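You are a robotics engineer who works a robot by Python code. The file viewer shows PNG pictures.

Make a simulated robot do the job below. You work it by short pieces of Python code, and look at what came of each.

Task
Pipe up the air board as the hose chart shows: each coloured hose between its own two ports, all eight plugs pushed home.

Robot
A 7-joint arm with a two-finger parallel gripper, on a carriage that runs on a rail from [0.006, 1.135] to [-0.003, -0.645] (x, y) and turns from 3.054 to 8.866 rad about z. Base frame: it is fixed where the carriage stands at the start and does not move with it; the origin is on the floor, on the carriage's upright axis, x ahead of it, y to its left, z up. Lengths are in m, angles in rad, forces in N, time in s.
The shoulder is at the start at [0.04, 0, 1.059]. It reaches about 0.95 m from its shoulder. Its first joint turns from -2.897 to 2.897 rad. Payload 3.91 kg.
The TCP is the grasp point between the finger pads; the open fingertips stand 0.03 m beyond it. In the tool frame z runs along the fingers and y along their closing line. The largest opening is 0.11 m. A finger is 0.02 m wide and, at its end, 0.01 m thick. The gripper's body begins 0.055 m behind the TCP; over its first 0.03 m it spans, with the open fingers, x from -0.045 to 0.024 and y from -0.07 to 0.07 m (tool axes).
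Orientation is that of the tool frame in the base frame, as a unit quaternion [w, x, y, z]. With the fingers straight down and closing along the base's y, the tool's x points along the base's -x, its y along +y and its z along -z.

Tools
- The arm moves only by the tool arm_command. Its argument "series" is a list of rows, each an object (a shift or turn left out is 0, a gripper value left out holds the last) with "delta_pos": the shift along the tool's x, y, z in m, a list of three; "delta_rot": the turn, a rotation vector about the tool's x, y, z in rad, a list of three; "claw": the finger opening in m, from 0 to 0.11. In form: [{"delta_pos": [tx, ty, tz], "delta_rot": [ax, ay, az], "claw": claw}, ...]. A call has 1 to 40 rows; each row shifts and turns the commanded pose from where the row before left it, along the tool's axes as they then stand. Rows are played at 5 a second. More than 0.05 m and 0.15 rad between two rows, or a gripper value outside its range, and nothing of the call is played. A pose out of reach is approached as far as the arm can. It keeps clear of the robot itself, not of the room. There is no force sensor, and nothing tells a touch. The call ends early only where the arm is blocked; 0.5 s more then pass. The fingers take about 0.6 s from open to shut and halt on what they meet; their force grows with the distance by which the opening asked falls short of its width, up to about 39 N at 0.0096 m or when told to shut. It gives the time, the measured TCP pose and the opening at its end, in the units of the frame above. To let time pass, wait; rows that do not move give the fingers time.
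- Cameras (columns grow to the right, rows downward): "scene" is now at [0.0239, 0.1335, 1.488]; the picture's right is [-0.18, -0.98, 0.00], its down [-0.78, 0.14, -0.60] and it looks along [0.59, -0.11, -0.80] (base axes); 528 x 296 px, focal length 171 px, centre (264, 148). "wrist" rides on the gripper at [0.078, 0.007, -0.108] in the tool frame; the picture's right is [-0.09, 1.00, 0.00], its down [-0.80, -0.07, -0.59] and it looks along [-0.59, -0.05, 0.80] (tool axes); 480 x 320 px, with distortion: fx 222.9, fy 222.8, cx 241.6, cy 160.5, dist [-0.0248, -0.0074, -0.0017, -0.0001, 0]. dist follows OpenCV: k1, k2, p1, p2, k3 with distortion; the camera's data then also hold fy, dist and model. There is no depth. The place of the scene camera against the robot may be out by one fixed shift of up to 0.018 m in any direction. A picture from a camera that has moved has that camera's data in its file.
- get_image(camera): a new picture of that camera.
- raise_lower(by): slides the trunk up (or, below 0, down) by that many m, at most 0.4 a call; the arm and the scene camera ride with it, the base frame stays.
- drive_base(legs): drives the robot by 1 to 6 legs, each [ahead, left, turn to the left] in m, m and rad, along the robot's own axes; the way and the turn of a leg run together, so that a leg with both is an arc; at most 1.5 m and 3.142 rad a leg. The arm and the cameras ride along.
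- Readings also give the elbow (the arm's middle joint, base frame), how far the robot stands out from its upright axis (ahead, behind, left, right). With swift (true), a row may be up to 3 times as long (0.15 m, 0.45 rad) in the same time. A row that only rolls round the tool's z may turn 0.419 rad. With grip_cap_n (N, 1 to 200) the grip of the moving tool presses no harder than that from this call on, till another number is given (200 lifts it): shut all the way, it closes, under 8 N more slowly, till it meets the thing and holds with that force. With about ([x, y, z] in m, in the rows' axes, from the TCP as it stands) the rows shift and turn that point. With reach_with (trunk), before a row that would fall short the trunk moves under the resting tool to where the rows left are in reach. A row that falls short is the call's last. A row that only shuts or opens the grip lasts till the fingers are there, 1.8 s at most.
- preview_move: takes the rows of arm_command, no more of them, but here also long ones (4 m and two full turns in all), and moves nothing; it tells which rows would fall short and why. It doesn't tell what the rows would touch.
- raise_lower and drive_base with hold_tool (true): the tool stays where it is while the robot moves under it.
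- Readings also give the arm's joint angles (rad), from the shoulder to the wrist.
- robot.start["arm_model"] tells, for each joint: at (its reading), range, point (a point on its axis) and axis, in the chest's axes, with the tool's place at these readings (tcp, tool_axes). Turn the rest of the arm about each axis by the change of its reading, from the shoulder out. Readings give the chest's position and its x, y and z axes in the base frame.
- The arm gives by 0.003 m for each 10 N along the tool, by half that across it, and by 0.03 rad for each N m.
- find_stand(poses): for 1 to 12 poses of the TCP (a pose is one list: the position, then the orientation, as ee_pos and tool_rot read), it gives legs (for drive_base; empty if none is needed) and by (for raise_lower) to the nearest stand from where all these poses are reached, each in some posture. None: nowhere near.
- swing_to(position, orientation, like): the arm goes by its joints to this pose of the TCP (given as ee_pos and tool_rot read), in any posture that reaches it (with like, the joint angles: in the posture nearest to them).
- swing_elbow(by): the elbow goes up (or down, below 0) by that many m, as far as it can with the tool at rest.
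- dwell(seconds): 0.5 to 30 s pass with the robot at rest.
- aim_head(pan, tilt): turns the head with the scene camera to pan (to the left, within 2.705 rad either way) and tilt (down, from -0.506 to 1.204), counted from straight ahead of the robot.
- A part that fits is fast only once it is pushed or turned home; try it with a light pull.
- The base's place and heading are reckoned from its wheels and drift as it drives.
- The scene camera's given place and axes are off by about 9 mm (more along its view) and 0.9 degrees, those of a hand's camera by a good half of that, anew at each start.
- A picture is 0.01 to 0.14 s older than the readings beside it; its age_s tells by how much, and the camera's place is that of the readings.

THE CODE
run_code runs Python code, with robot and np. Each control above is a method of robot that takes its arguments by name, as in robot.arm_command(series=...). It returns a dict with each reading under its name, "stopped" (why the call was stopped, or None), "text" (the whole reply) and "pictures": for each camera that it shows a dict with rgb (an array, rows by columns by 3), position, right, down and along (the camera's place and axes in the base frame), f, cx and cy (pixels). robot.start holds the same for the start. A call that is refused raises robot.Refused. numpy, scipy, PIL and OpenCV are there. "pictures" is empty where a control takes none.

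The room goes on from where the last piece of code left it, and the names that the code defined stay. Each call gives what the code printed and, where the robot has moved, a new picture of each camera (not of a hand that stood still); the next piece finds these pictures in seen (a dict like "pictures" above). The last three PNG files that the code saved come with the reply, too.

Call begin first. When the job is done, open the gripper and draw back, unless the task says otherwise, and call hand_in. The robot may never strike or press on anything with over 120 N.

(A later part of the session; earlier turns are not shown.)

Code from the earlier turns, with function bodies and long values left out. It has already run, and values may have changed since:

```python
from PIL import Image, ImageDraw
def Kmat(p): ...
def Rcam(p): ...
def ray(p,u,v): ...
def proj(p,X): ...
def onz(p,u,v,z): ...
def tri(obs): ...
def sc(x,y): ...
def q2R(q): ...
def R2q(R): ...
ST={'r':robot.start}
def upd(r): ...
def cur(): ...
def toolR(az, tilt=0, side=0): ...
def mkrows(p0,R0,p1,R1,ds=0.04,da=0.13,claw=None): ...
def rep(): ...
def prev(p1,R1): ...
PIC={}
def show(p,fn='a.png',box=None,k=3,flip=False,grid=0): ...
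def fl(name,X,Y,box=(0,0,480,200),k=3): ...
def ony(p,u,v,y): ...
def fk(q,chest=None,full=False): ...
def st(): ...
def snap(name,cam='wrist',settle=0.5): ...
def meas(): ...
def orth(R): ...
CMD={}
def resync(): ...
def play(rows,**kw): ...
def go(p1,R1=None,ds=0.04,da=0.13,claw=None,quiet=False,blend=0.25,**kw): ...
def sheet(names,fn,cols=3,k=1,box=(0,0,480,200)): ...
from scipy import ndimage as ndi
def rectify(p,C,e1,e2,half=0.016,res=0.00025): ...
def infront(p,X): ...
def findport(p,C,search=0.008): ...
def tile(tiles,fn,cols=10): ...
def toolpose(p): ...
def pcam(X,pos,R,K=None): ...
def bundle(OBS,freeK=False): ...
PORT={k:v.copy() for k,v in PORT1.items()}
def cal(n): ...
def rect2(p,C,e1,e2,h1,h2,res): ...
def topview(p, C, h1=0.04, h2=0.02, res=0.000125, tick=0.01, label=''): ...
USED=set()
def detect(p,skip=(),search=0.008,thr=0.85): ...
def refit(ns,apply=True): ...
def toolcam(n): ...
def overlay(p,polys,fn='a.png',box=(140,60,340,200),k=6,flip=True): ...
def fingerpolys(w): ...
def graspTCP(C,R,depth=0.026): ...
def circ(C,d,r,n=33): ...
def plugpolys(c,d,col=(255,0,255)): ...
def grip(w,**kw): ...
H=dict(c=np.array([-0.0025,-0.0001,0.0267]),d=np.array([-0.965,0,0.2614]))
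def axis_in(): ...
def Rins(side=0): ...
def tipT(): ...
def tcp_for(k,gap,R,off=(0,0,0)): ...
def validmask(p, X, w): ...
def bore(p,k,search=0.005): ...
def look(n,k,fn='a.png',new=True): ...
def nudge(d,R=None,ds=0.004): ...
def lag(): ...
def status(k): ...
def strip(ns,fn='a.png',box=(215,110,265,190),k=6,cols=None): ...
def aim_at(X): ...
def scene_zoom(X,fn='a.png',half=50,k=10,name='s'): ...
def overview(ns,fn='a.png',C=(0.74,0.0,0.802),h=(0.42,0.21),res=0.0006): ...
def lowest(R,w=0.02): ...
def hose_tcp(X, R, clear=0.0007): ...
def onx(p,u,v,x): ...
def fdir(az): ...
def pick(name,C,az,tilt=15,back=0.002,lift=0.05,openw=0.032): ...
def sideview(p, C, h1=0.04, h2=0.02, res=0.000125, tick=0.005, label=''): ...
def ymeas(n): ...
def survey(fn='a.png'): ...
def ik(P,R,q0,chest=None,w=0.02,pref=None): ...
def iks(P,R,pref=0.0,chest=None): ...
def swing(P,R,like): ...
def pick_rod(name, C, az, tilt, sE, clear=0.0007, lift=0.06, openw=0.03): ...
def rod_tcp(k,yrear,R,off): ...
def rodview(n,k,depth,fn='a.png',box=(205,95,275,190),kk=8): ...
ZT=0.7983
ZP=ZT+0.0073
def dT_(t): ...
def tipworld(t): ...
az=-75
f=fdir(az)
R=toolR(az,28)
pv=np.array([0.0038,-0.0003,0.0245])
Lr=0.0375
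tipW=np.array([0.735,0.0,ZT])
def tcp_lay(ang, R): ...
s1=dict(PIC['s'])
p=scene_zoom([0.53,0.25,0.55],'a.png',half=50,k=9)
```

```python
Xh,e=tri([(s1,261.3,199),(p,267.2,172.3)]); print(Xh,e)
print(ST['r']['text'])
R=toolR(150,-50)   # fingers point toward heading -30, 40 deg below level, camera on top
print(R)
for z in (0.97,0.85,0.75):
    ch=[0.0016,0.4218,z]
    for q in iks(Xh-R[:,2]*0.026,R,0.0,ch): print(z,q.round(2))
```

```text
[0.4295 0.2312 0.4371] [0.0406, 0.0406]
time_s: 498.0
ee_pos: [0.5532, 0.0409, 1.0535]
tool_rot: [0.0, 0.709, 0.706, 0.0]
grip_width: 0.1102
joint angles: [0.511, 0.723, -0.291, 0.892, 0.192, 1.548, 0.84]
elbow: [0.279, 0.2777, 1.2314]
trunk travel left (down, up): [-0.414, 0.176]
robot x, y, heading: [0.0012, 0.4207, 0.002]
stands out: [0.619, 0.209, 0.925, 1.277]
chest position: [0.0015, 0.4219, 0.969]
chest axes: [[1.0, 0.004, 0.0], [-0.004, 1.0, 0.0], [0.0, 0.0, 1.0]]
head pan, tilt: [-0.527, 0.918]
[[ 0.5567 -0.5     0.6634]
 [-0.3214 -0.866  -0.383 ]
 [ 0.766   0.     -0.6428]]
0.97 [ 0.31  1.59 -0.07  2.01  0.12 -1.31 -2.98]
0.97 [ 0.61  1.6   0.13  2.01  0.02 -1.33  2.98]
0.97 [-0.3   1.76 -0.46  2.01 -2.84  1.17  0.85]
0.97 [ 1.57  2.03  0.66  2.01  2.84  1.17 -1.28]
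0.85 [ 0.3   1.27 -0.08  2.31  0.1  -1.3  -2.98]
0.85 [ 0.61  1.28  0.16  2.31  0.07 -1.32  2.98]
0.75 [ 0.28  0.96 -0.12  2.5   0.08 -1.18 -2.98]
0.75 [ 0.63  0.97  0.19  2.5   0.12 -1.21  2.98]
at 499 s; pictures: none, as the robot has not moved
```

```python
ims=[]
for i in range(8):
    upd(robot.dwell(seconds=0.5 if i!=4 else 20)); p=snap('s','scene',0); ims.append(Image.fromarray(p['rgb']).crop((245,115,295,190)).resize((300,450),Image.BICUBIC))
tile(ims,'a.png',4); print({k:v for k,v in p.items() if k not in('rgb',)}); print({k:v for k,v in s1.items() if k not in('rgb',)})
```

```text
{'position': array([0.0145, 0.5243, 1.3984]), 'right': array([-0.4992, -0.8665,  0.    ]), 'down': array([-0.6879,  0.3963, -0.608 ]), 'along': array([ 0.5269, -0.3035, -0.7939]), 'f': 171.3, 'cx': 264.0, 'cy': 148.0, 'age_s': 0.029, 'tcp': array([0.5532, 0.0409, 1.0535]), 'R': array([[ 0.0042,  1.    ,  0.    ],
       [ 1.    , -0.0042,  0.    ],
       [ 0.    ,  0.    , -1.    ]]), 'q': [0.511, 0.723, -0.291, 0.894, 0.192, 1.548, 0.84], 'chest': [0.0015, 0.4219, 0.969], 'w': 0.1102}
{'position': array([0.0241, 0.1457, 1.3987]), 'right': array([ 0.1603, -0.9871,  0.    ]), 'down': array([-0.7815, -0.1269, -0.6109]), 'along': array([ 0.603 ,  0.0979, -0.7917]), 'f': 171.3, 'cx': 264.0, 'cy': 148.0, 'age_s': 0.051, 'tcp': array([ 0.7019, -0.02  ,  1.0465]), 'R': array([[-0.0028,  1.    ,  0.    ],
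       [ 1.    ,  0.0028,  0.    ],
       [ 0.    ,  0.    , -1.    ]]), 'q': [-0.044, 0.826, -0.129, 0.705, 0.096, 1.616, 1.529], 'chest': [-0.0014, -0.0191, 0.9697], 'w': 0.1102}
at 524 s; pictures: scene, wrist, a.png
```

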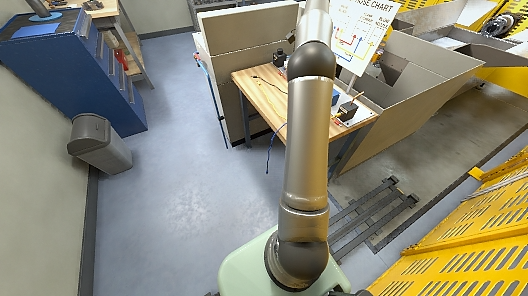

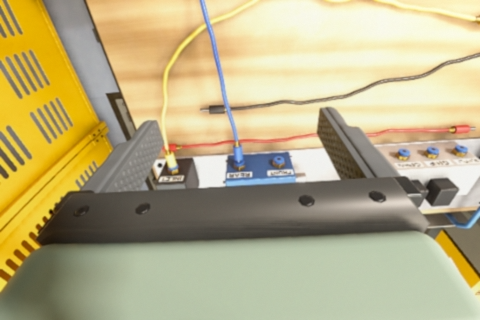

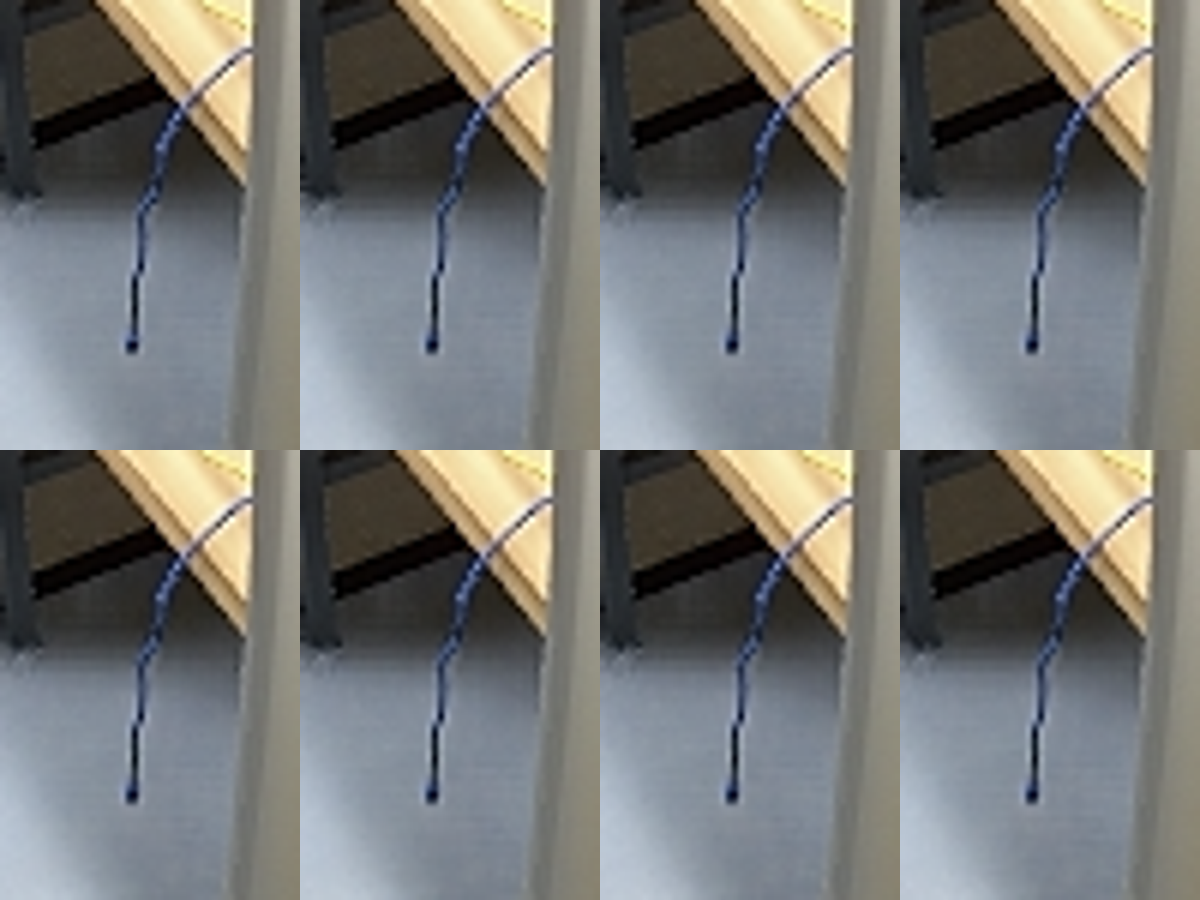

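```python
for y in (0.25,0.28,0.31): print(ony(p,267.1,172.2,y))
R=toolR(180,-60)
go([0.50,0.40,1.0],toolR(-120,0),quiet=True)
upd(robot.drive_base(legs=[[0,0.1,0]],hold_tool=True)); resync()
print(prev([0.45,0.42,0.75],toolR(-170,-40)))
go([0.45,0.42,0.80],toolR(-170,-30)); rep()
```

```text
[0.4529 0.25   0.4815]
[0.4049 0.28   0.5818]
[0.357  0.31   0.6821]
go err mm [-2.9  2.8  2.1] deg [-0.02  0.19 -0.04]
every row is in reach
go err mm [-0.3  1.7 -0. ] deg [-0.16 -0.06 -0.03]
t 531.6 pos [0.4492, 0.4218, 0.7992] q [-0.021, 0.962, 0.084, 0.257] w 0.1102 j [0.375, 0.386, 0.023, 2.44, 2.105, 0.286, 0.546] elb [0.2103, 0.4537, 1.3067] chest [0.003, 0.5172, 0.9703]
at 532 s; pictures: scene, wrist
```

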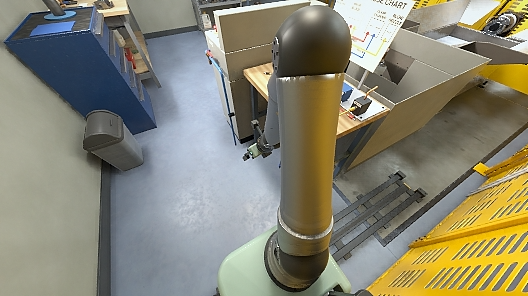

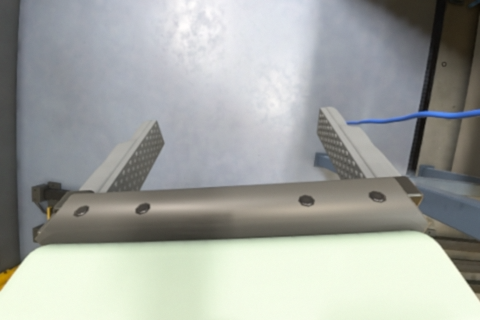

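```python
snap('g0')
upd(robot.drive_base(legs=[[0,0.2,0]],hold_tool=True)); resync()
upd(robot.raise_lower(by=-0.1,hold_tool=True)); resync(); rep()
R=toolR(160,-47)
print(prev([0.38,0.35,0.62],R))
go([0.38,0.35,0.62],R); rep(); snap('g1',settle=1)
show(PIC['g1'],'a.png',box=(160,0,480,200),k=4,grid=20)
```

```text
t 538.8 pos [0.4512, 0.4223, 0.8019] q [-0.023, 0.962, 0.088, 0.258] w 0.1102 j [0.578, 0.351, -0.262, 2.049, 0.935, 0.661, 1.424] elb [0.1765, 0.6174, 1.214] chest [0.0036, 0.7148, 0.8696]
every row is in reach
go err mm [-0.   2.7  1.4] deg [-0.26 -0.03 -0.06]
t 540.5 pos [0.3825, 0.3552, 0.6207] q [0.07, 0.903, -0.156, 0.393] w 0.1102 j [0.833, 0.785, -0.194, 2.267, 2.379, 0.833, 0.223] elb [0.2388, 0.4923, 1.1124] chest [0.0036, 0.7148, 0.8697]
at 541 s; pictures: scene, wrist, a.png
```

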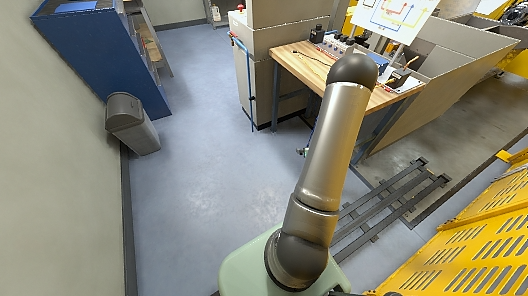

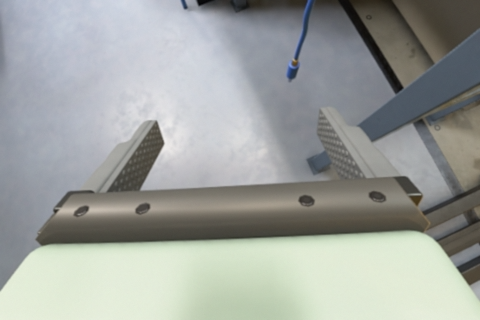

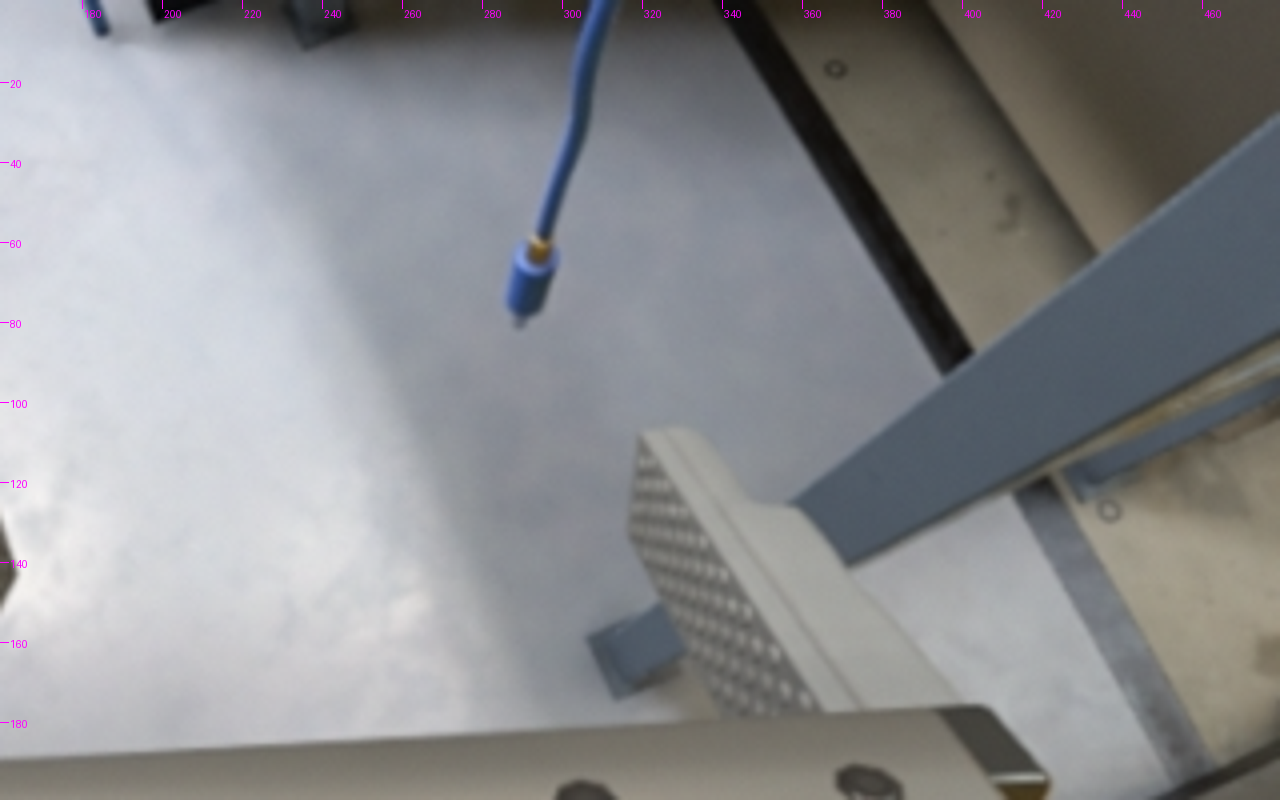

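```python
def blueblob(p,uv,r=25):
    im=p['rgb'].astype(float); b=ndi.gaussian_filter(im[...,2]-0.5*(im[...,0]+im[...,1]),0.7)
    u,v=int(uv[0]),int(uv[1]); sub=b[max(v-r,0):v+r,max(u-r,0):u+r]; bg=np.median(sub); m=sub>bg+0.45*(sub.max()-bg)
    dt=ndi.distance_transform_edt(m); i,j=np.unravel_index(dt.argmax(),dt.shape); core=dt>0.6*dt.max(); lab,_=ndi.label(core); c=ndi.center_of_mass(lab==lab[i,j])
    return np.array([c[1]+max(u-r,0),c[0]+max(v-r,0)])
g1=cal('g1'); uv1=blueblob(g1,(292,70)); print(uv1)
o,r_=ray(g1,*uv1); X0=o+r_*0.29; print(X0)
go([0.40,0.27,0.56],R); g2=cal(snap('g2',settle=1)); uv=proj(g2,X0)[0]; print(uv)
uv2=blueblob(g2,uv,40); print(uv2)
Xh,e=tri([(g1,*uv1),(g2,*uv2)]); print(Xh,e)
overlay(g2,plugpolys(Xh,[0,0,-1]),'a.png',box=(120,0,360,190),k=5,flip=False)
```

```text
[289.6111  69.3333]
[0.4745 0.2558 0.5081]
go err mm [-0.1  2.   0.5] deg [-0.06  0.    0.03]
[226.4521  82.512 ]
[238.4545  79.5455]
[0.4971 0.2384 0.4651] [0.0002, 0.0002]
at 543 s; pictures: scene, wrist, a.png
```

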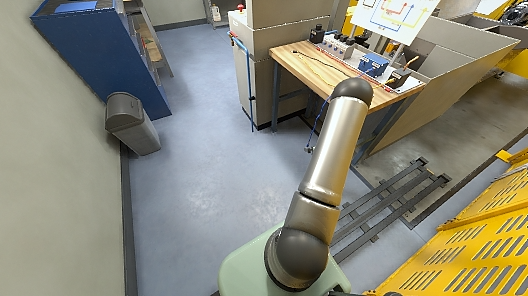

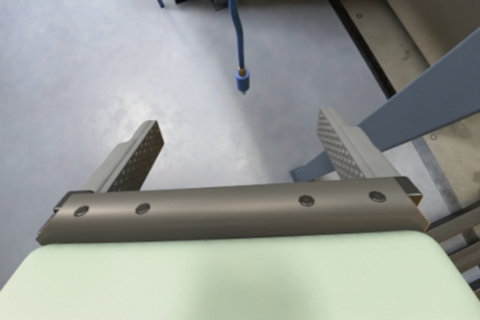

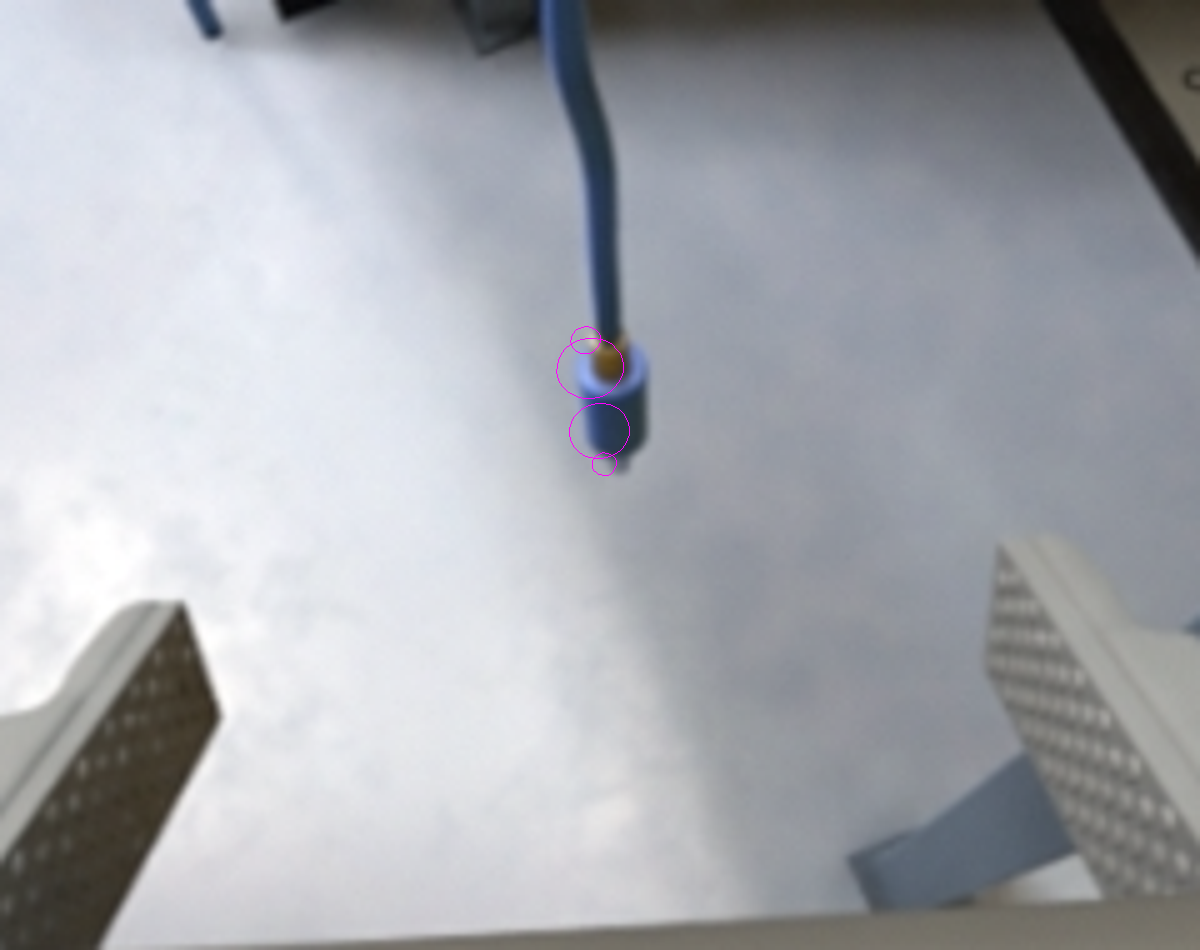

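```python
Xh,e=tri([(g1,292.3,70.0),(g2,242.4,79.5)]); print(Xh,e)
Rg=toolR(160,-47); Rv=toolR(160,-65)
go(Xh-Rv@np.array([0.0,0.03,0.07]),Rv); g3=cal(snap('g3',settle=1)); rep()
go(Xh-Rv@np.array([0.0,-0.03,0.07]),Rv); g4=cal(snap('g4',settle=1)); rep()
def around(p,X,polys,half=25,k=12,flip=False):
    u,v=proj(p,X)[0].astype(int); return overlay(p,polys,None,box=(u-half,v-half,u+half,v+half),k=k,flip=flip)
tile([around(g,Xh,plugpolys(Xh,[0,0,-1])) for g in(g3,g4)],'a.png',2)
```

```text
[0.4966 0.234  0.4619] [0.0006, 0.0006]
go err mm [-1.7 -1.4 -1.8] deg [-0.08  0.13  0.12]
t 545.5 pos [0.4482, 0.2852, 0.4901] q [0.091, 0.832, -0.143, 0.528] w 0.1102 j [0.932, 1.307, -0.098, 1.785, 2.485, 1.145, 0.115] elb [0.2664, 0.4129, 0.9313] chest [0.0036, 0.7149, 0.8697]
go err mm [-1.  -2.4 -3. ] deg [0.08 0.25 0.2 ]
t 547.3 pos [0.4291, 0.2278, 0.4887] q [0.092, 0.832, -0.143, 0.527] w 0.1102 j [1.005, 1.335, -0.136, 1.649, 2.363, 1.101, 0.227] elb [0.2463, 0.3949, 0.9204] chest [0.0036, 0.7149, 0.8697]
at 547 s; pictures: scene, wrist, a.png
```

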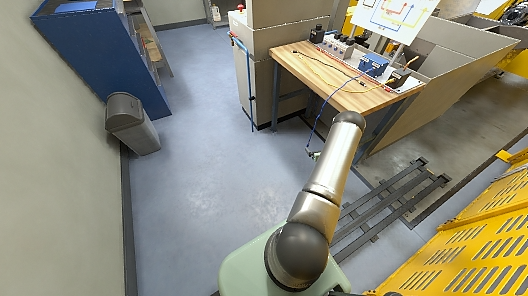

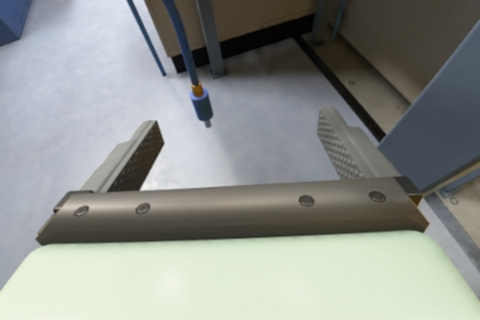

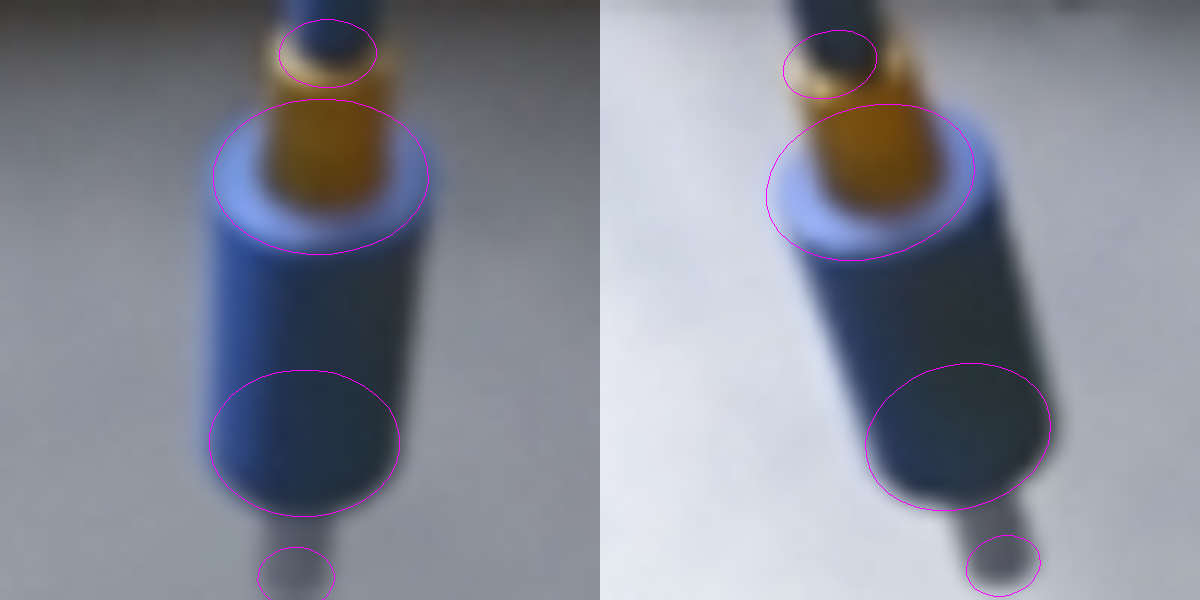

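```python
Xh,e=tri([(g3,*(proj(g3,Xh)[0]+[0,-0.3])),(g4,*(proj(g4,Xh)[0]+[0.9,-0.6]))]); print(Xh,e)
dW=np.array([0,0,-1.]); E_T=np.array([-0.003,0,0.03]); sE=-0.0075
T=Xh+sE*dW-Rg@E_T
fh=fdir(-20)
go(T-fh*0.04,Rg,ds=0.02,claw=0.04); go(T-fh*0.01,Rg,ds=0.01); go(T,Rg,ds=0.005); p=cal(snap('g5',settle=1))
c=p['Rt'].T@(Xh-p['t']); d=p['Rt'].T@dW; print(c,d)
overlay(toolcam('g5'),plugpolys(c,d),'a.png',box=(205,95,275,165),k=10)
```

```text
[0.4985 0.233  0.4602] [0.0001, 0.0001]
go err mm [ 0.6 -0.1  0. ] deg [-0.02  0.06 -0.25]
go err mm [1.5 1.  0.1] deg [ 0.07  0.09 -0.22]
go err mm [ 1.3  1.3 -0.3] deg [ 0.04 -0.04 -0.15]
[-0.008   0.0019  0.0346] [-0.7315  0.0018  0.6819]
at 551 s; pictures: scene, wrist, a.png
```

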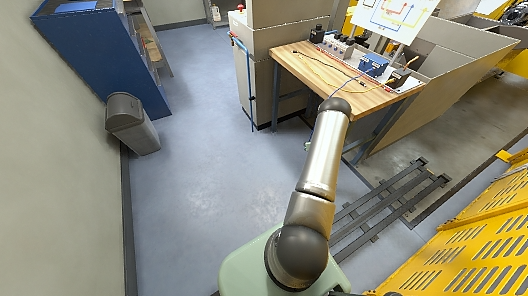

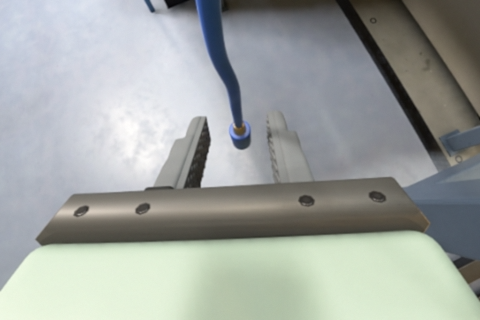

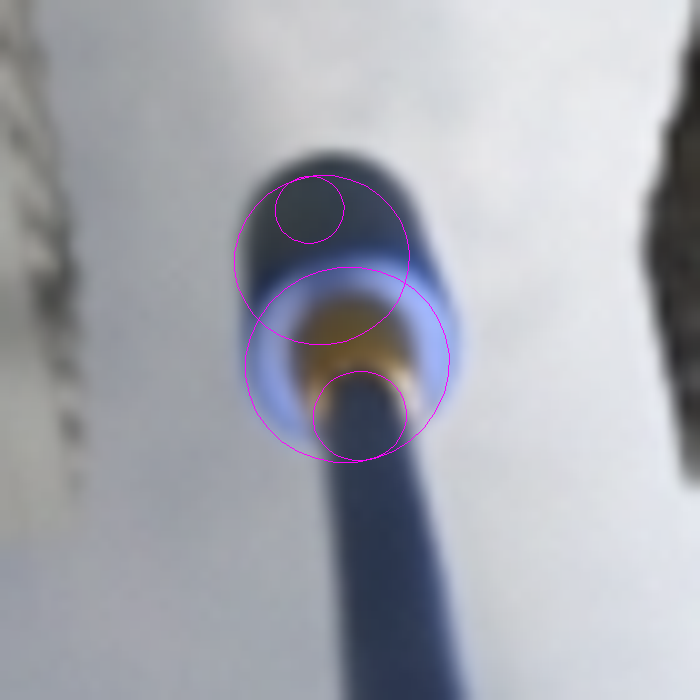

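```python
grip(0.0,grip_cap_n=200); snap('g6'); print(ST['r']['grip_width'])
H.clear(); H.update(c=np.array([-0.0085,-0.0003,0.0338]),d=dT_(42))
overlay(toolcam('g6'),plugpolys(H['c'],H['d']),'a.png',box=(205,95,275,165),k=10)
go([0.52,0.29,0.60],Rg,ds=0.02); go([0.58,0.31,0.80],toolR(170,-40),ds=0.025); rep()
go([0.64,0.28,0.95],toolR(-160,-20),ds=0.025); rep(); snap('g7')
```

```text
0.0136
go err mm [ 1.9 -2.3  1.1] deg [-0.03 -0.11  0.38]
go err mm [-0.8  0.7  0.5] deg [ 0.53 -0.09  0.14]
t 556.3 pos [0.5817, 0.3141, 0.8006] q [0.023, 0.937, -0.079, 0.341] w 0.0136 j [0.646, 0.634, -0.159, 1.623, 1.08, 0.52, 1.705] elb [0.2462, 0.5609, 1.1543] chest [0.0037, 0.7148, 0.8696]
go err mm [-2.   0.3 -8.6] deg [-0.08 -1.07 -1.51]
t 558.3 pos [0.64, 0.2847, 0.9423] q [-0.026, 0.97, 0.162, 0.18] w 0.0136 j [0.675, 1.086, -0.325, 0.267, 0.613, 1.614, 2.103] elb [0.3123, 0.488, 1.0169] chest [0.0036, 0.7149, 0.8697]
at 559 s; pictures: scene, wrist, a.png
```

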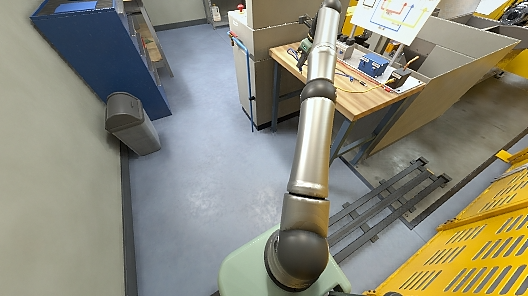

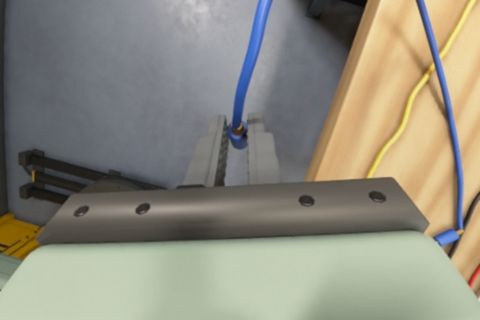

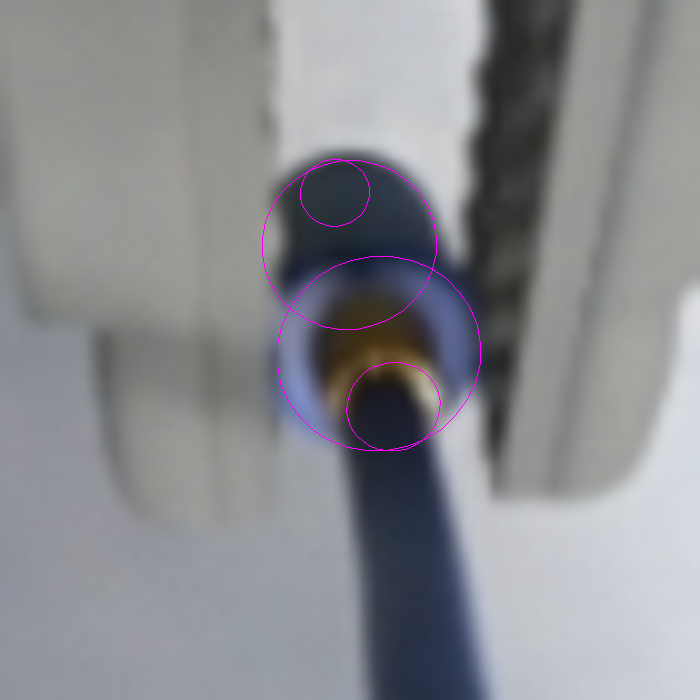

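```python
show(PIC['g7'],'b.png',box=(330,0,480,320),k=3)
resync()
upd(robot.drive_base(legs=[[0,-0.3,0]],hold_tool=True)); resync()
upd(robot.raise_lower(by=0.1,hold_tool=True)); resync()
upd(robot.drive_base(legs=[[0,-0.17,0]],hold_tool=True)); resync(); rep()
go([0.64,0.15,0.97],toolR(-110,0),ds=0.02); snap('g8'); show(PIC['g8'],'a.png',box=(0,0,480,200),k=3,flip=True)
```

```text
t 571.8 pos [0.6394, 0.2946, 0.9398] q [-0.027, 0.97, 0.162, 0.18] w 0.0136 j [-0.284, 0.487, -0.351, 1.669, 0.428, 0.7, 2.532] elb [0.2439, 0.3032, 1.2869] chest [0.0014, 0.2538, 0.9699]
go err mm [ 1.5 -1.1  0.2] deg [ 0.15  0.16 -0.31]
at 574 s; pictures: scene, wrist, b.png, a.png
```

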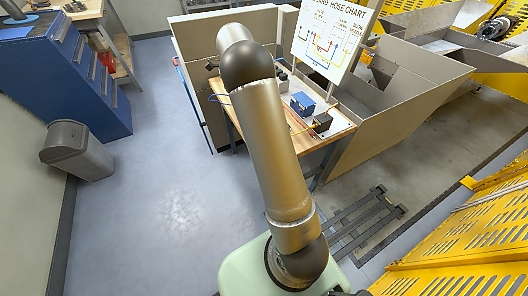

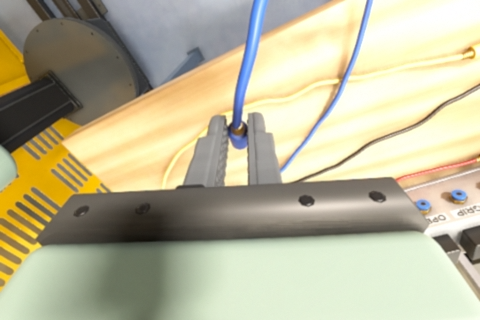

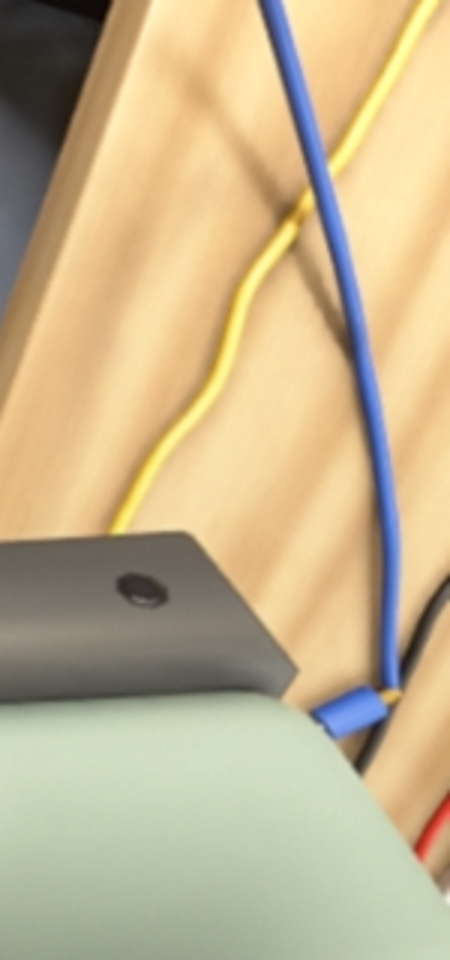

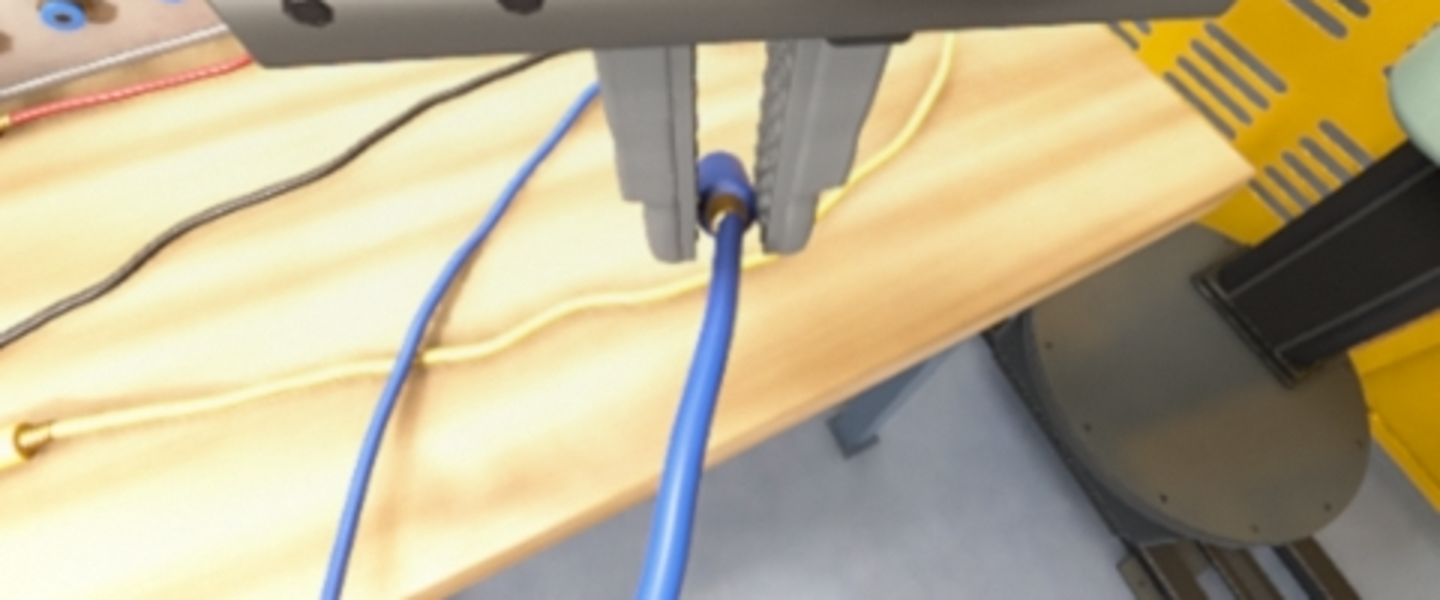

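```python
go([0.64,0.03,0.97],toolR(-90,0),ds=0.02); p=cal(snap('g9')); show(PIC['g9'],'a.png',box=(0,0,480,200),k=3,flip=True)
topview(p,[0.56,0.0,ZP],0.12,0.1,res=0.0003,tick=0.02).save('b.png')
```

```text
go err mm [ 1.  -1.3  1.8] deg [ 0.06 -0.08 -0.3 ]
at 577 s; pictures: scene, wrist, a.png, b.png
```

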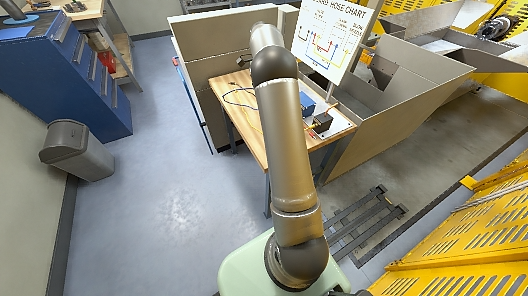

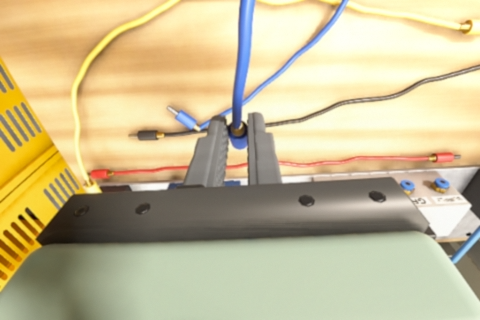

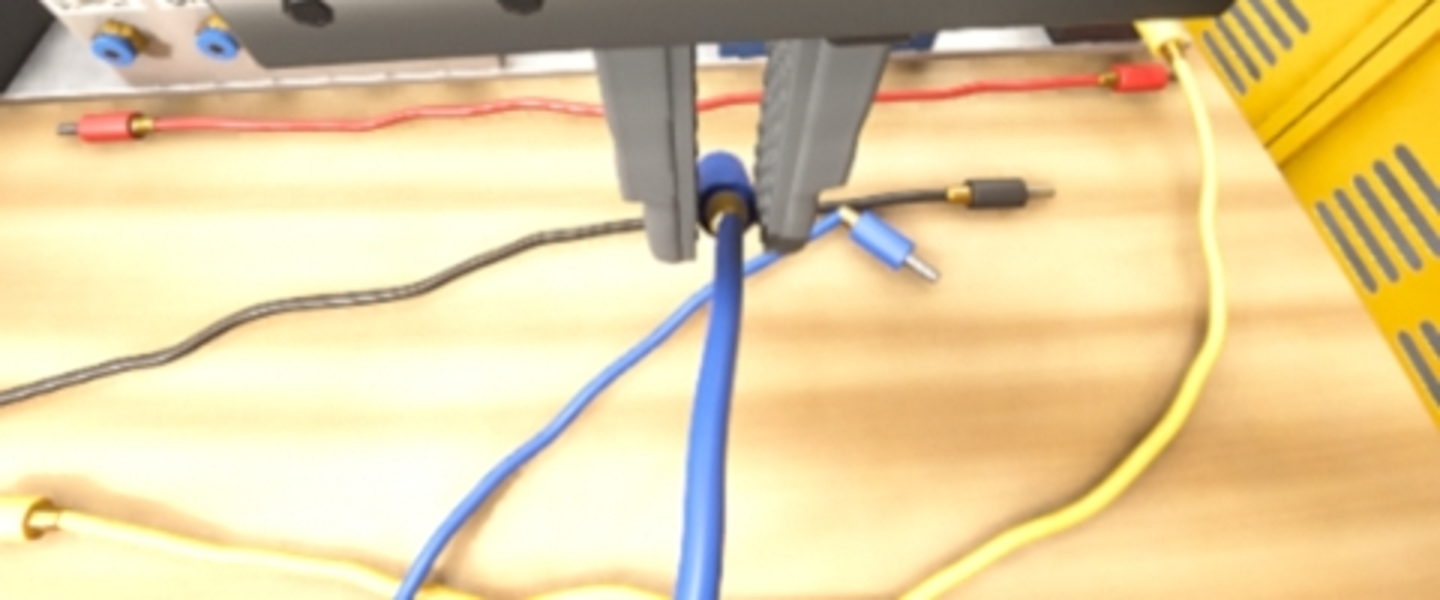

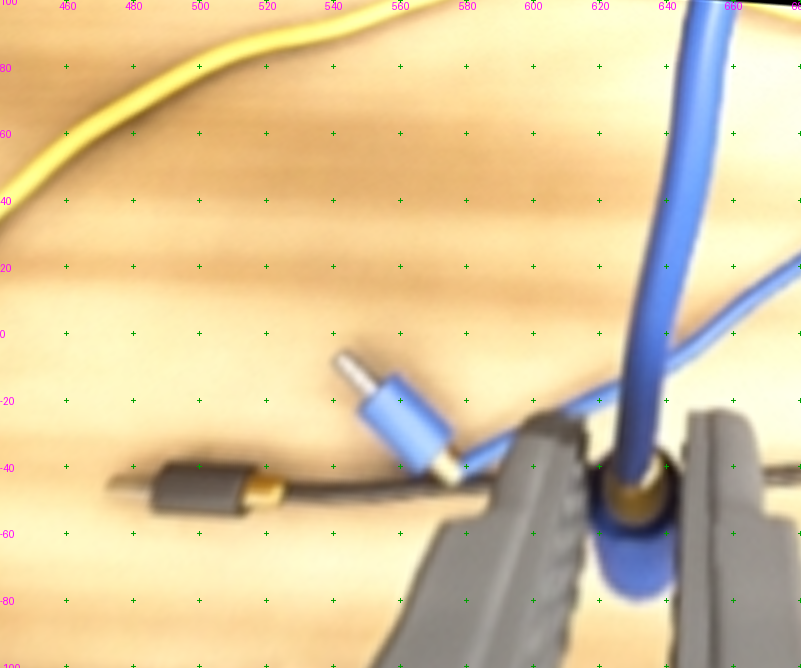

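```python
USED.discard('REAR')
go([0.66,-0.03,0.93],toolR(-90,25),ds=0.02); snap('l1')
go([0.63,-0.07,0.91],toolR(-90,5),ds=0.02); snap('l2')
go([0.57,-0.04,0.90],toolR(-90,35),ds=0.02); snap('l3')
def refit2(ns):
    global PORT
    d=[]
    for n in ns:
        p=cal(n)
        for k,dd in detect(p,search=0.012).items(): d.append(dd['X']-PORT[k])
    print((np.array(d)*1000).round(1))
refit2(['l1','l2','l3']); refit(['l1','l2','l3']); refit(['l1','l2','l3']); print(PORT['REAR'],PORT['OUT'])
aim_at([0.65,0.05,0.8]); upd(robot.swing_elbow(by=-0.04)); resync(); rep(); p=scene_zoom([0.65,0.08,0.8],'a.png',half=55,k=9)
```

```text
go err mm [ 0.8 -0.3 -1.4] deg [ 0.26 -0.04  0.21]
go err mm [-1.1  1.  -0.7] deg [-0.16 -0.11  0.28]
go err mm [ 0.8 -1.8 -0.7] deg [-0.24 -0.09 -0.01]
[[ 0.1  0.   3.7]
 [-0.9  0.   3.5]
 [-4.9  0.   4.8]
 [-6.3  0.   5.2]
 [-7.8  0.   5.4]
 [ 0.1  0.   4.5]
 [-6.6  0.   6.8]
 [-8.9  0.   7.4]
 [-7.1  0.   3.1]]
refit [('l1', 'REAR'), ('l1', 'FRONT'), ('l1', 'BLOW'), ('l1', 'OPEN'), ('l1', 'GRIP'), ('l2', 'REAR'), ('l2', 'BLOW'), ('l3', 'BLOW')] shift mm [-2.3 -4.6  0.9] yaw deg -0.46 cost 6.7
refit [('l1', 'REAR'), ('l1', 'FRONT'), ('l1', 'BLOW'), ('l1', 'OPEN'), ('l1', 'GRIP'), ('l1', 'SUPPLY'), ('l2', 'REAR'), ('l2', 'BLOW'), ('l2', 'OPEN'), ('l3', 'BLOW')] shift mm [-0.   0.1  0.1] yaw deg 0.01 cost 7.4
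[ 0.5318 -0.1238  0.8491] [ 1.0469 -0.13    0.8489]
t 585.1 pos [0.5722, -0.0364, 0.899] q [0.214, 0.671, 0.677, -0.212] w 0.0136 j [-0.304, 0.848, -0.969, 1.614, 0.159, 0.703, 1.091] elb [0.3374, 0.3194, 1.2054] chest [0.0015, 0.2538, 0.9702]
at 586 s; pictures: scene, wrist, a.png
```

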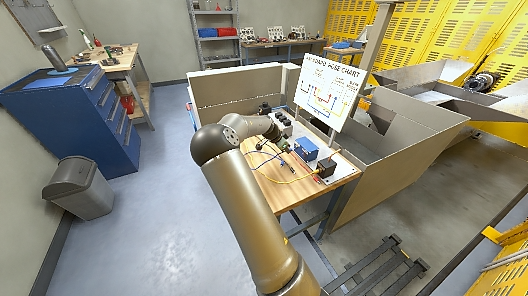

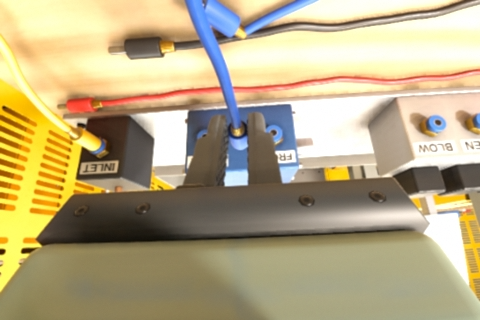

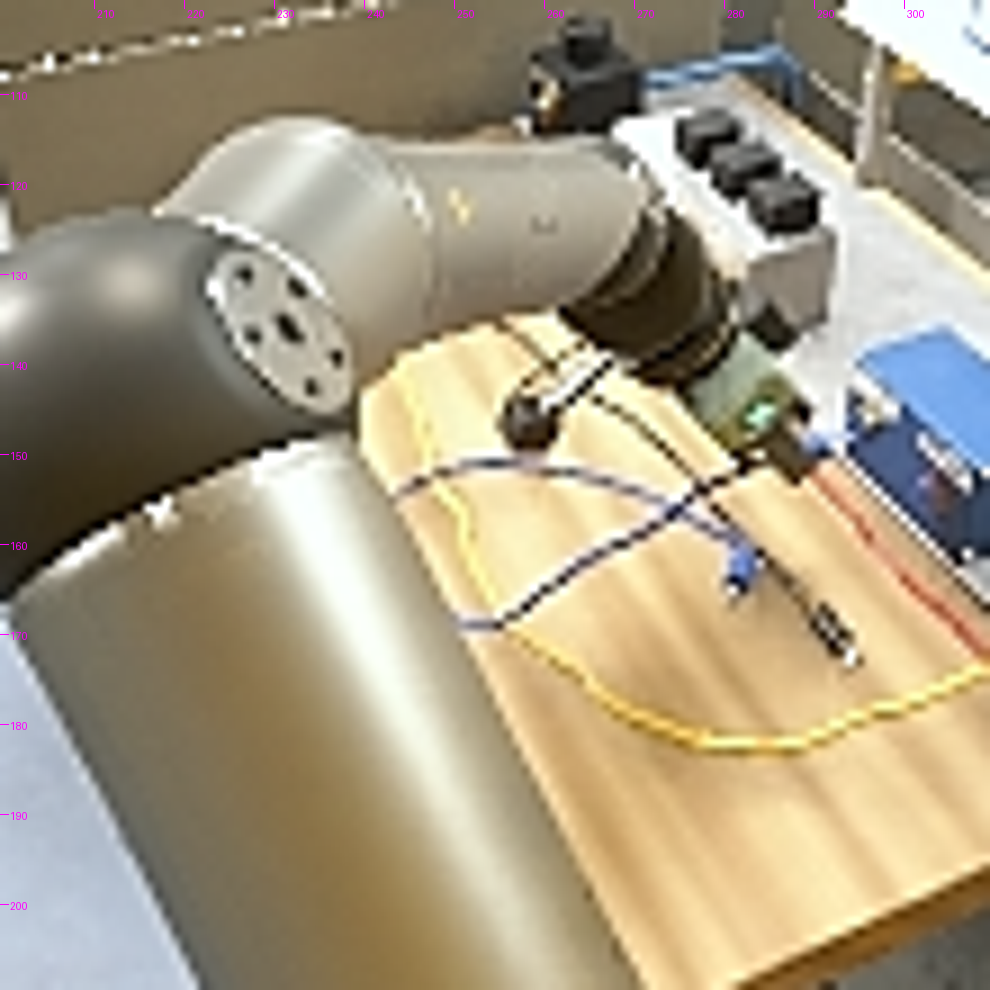

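```python
Ri=Rins(); 
go(tcp_for('REAR',0.035,Ri,(0,0,0.01)),Ri,ds=0.015,da=0.1)
go(tcp_for('REAR',0.014,Ri),Ri,ds=0.01); rep()
e,s_=look('bm2','REAR')
```

```text
go err mm [0.8 1.2 0.2] deg [-0.18  0.1  -0.25]
go err mm [-1.1  0.4  2.2] deg [ 0.04  0.08 -0.19]
t 588.3 pos [0.534, -0.0465, 0.871] q [0.252, 0.663, 0.658, -0.255] w 0.0136 j [-0.389, 0.908, -1.047, 1.784, 0.119, 0.522, 1.171] elb [0.3403, 0.3456, 1.1907] chest [0.0014, 0.2536, 0.9702]
bm2 tip-port (reading) [-0.8 14.3  2.2] bore seen at [0.3 0.  0.7] score 0.97 => tip-bore [-1.1 14.3  1.5]
  seen FRONT [-0.2  0.  -0.2] 0.99
at 589 s; pictures: scene, wrist, a.png
```

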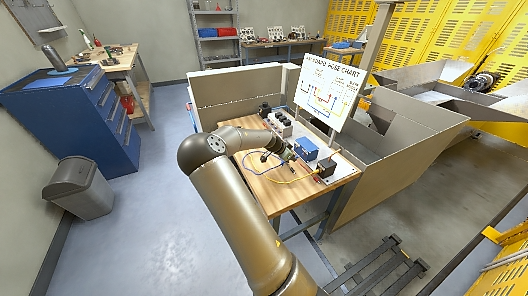

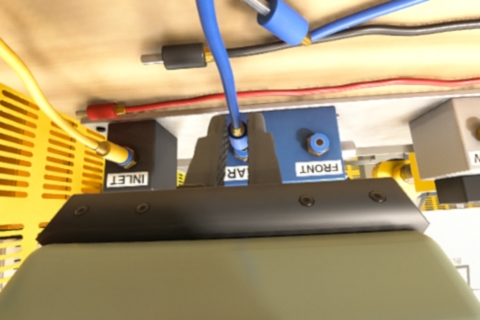

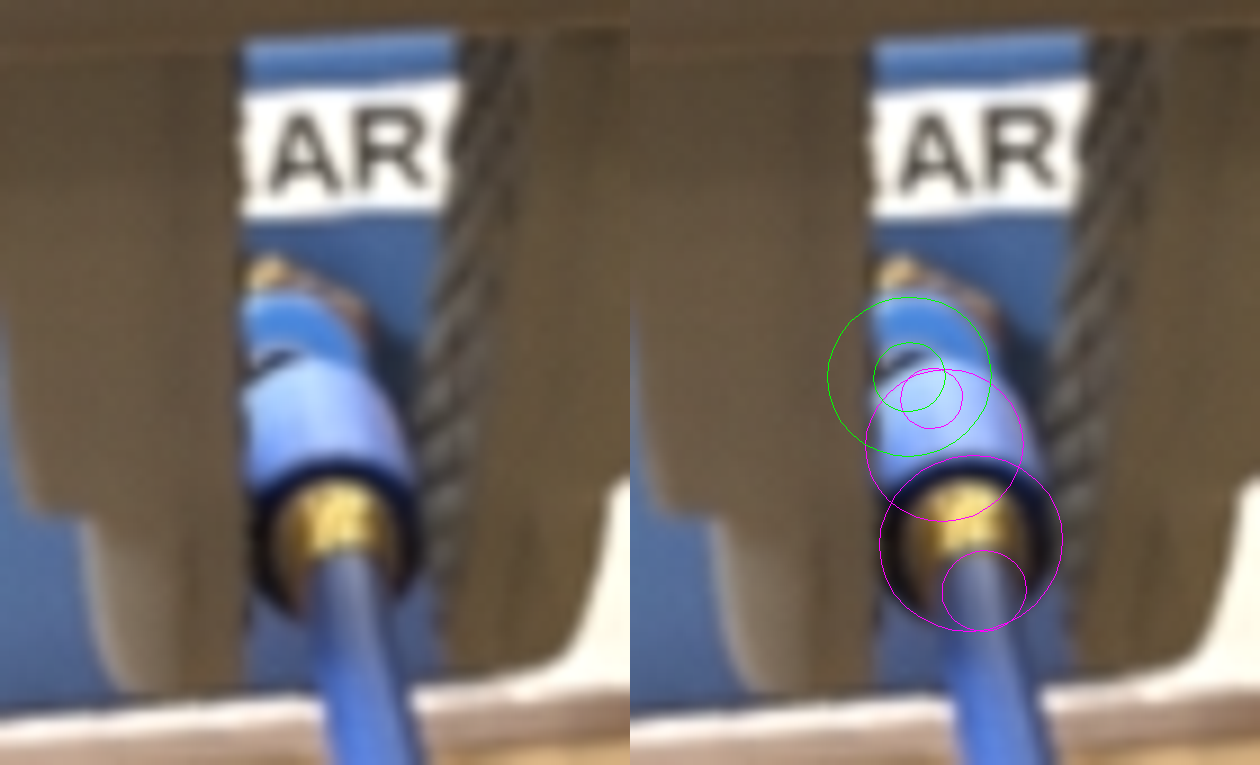

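```python
rear=H['c']-0.013*H['d']; H['d']=dT_(40.8); H['c']=rear+0.013*H['d']+np.array([-0.0001,0.0004,-0.0001])
Ri=Rins(); a=axis_in()
go(tcp_for('REAR',0.006,Ri,(0.0003,0,0)),Ri,ds=0.004); status('REAR'); snap('bm3'); ns=['bm3']
p=cal('bm3'); dd=detect(p,search=0.004); print({k:((v['X']-PORT[k])*1000).round(1) for k,v in dd.items()})
tm,tcm,rv=lag(); e=tm-PORT['REAR']-(dd['FRONT']['X']-PORT['FRONT'] if 'FRONT' in dd else 0); print(e)
nudge([-e[0]*0.7,-0.003,-e[2]*0.7]); status('REAR')
for i in range(5):
    nudge(a*0.0025,ds=0.002); snap('bn%d'%i); ns.append('bn%d'%i); status('REAR')
    tm,tcm,rv=lag()
    if (tm-tcm)[1]>0.004: break
strip(ns,k=8,cols=3,box=(215,110,265,175))
```

```text
go err mm [-1.6  1.3  1.3] deg [ 0.09 -0.24 -0.16]
tip meas [-1.3  7.3  1.2] cmd [-0.1  6.3  0.3] lag [-1.3  1.   0.9] rot [ 0.07 -0.18 -0.12] w 0.0136
{'FRONT': array([0.5, 0. , 0. ])}
[-0.0015  0.0071  0.0013]
tip meas [-0.2  3.7 -0.4] cmd [ 1.   3.3 -0.6] lag [-1.2  0.4  0.2] rot [ 0.02 -0.17 -0.14] w 0.0136
tip meas [1.1 1.7 0.2] cmd [ 1.   0.8 -0.6] lag [0.1 0.9 0.8] rot [ 0.05 -0.16 -0.09] w 0.0136
tip meas [ 1.3 -0.7  0.5] cmd [ 1.  -1.7 -0.6] lag [0.3 1.  1.1] rot [ 0.03 -0.2  -0.02] w 0.0136
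tip meas [ 1.1 -2.7  0.5] cmd [ 0.9 -4.2 -0.6] lag [0.2 1.5 1.2] rot [ 0.09 -0.07 -0.11] w 0.0136
tip meas [ 0.3 -4.8  0.3] cmd [ 0.9 -6.7 -0.6] lag [-0.6  1.8  0.9] rot [ 0.18  0.1  -0.4 ] w 0.0136
tip meas [ 0.7 -7.2  1. ] cmd [ 0.9 -9.2 -0.6] lag [-0.2  2.   1.6] rot [ 0.19 -0.07 -0.27] w 0.0136
at 597 s; pictures: scene, wrist, a.png
```

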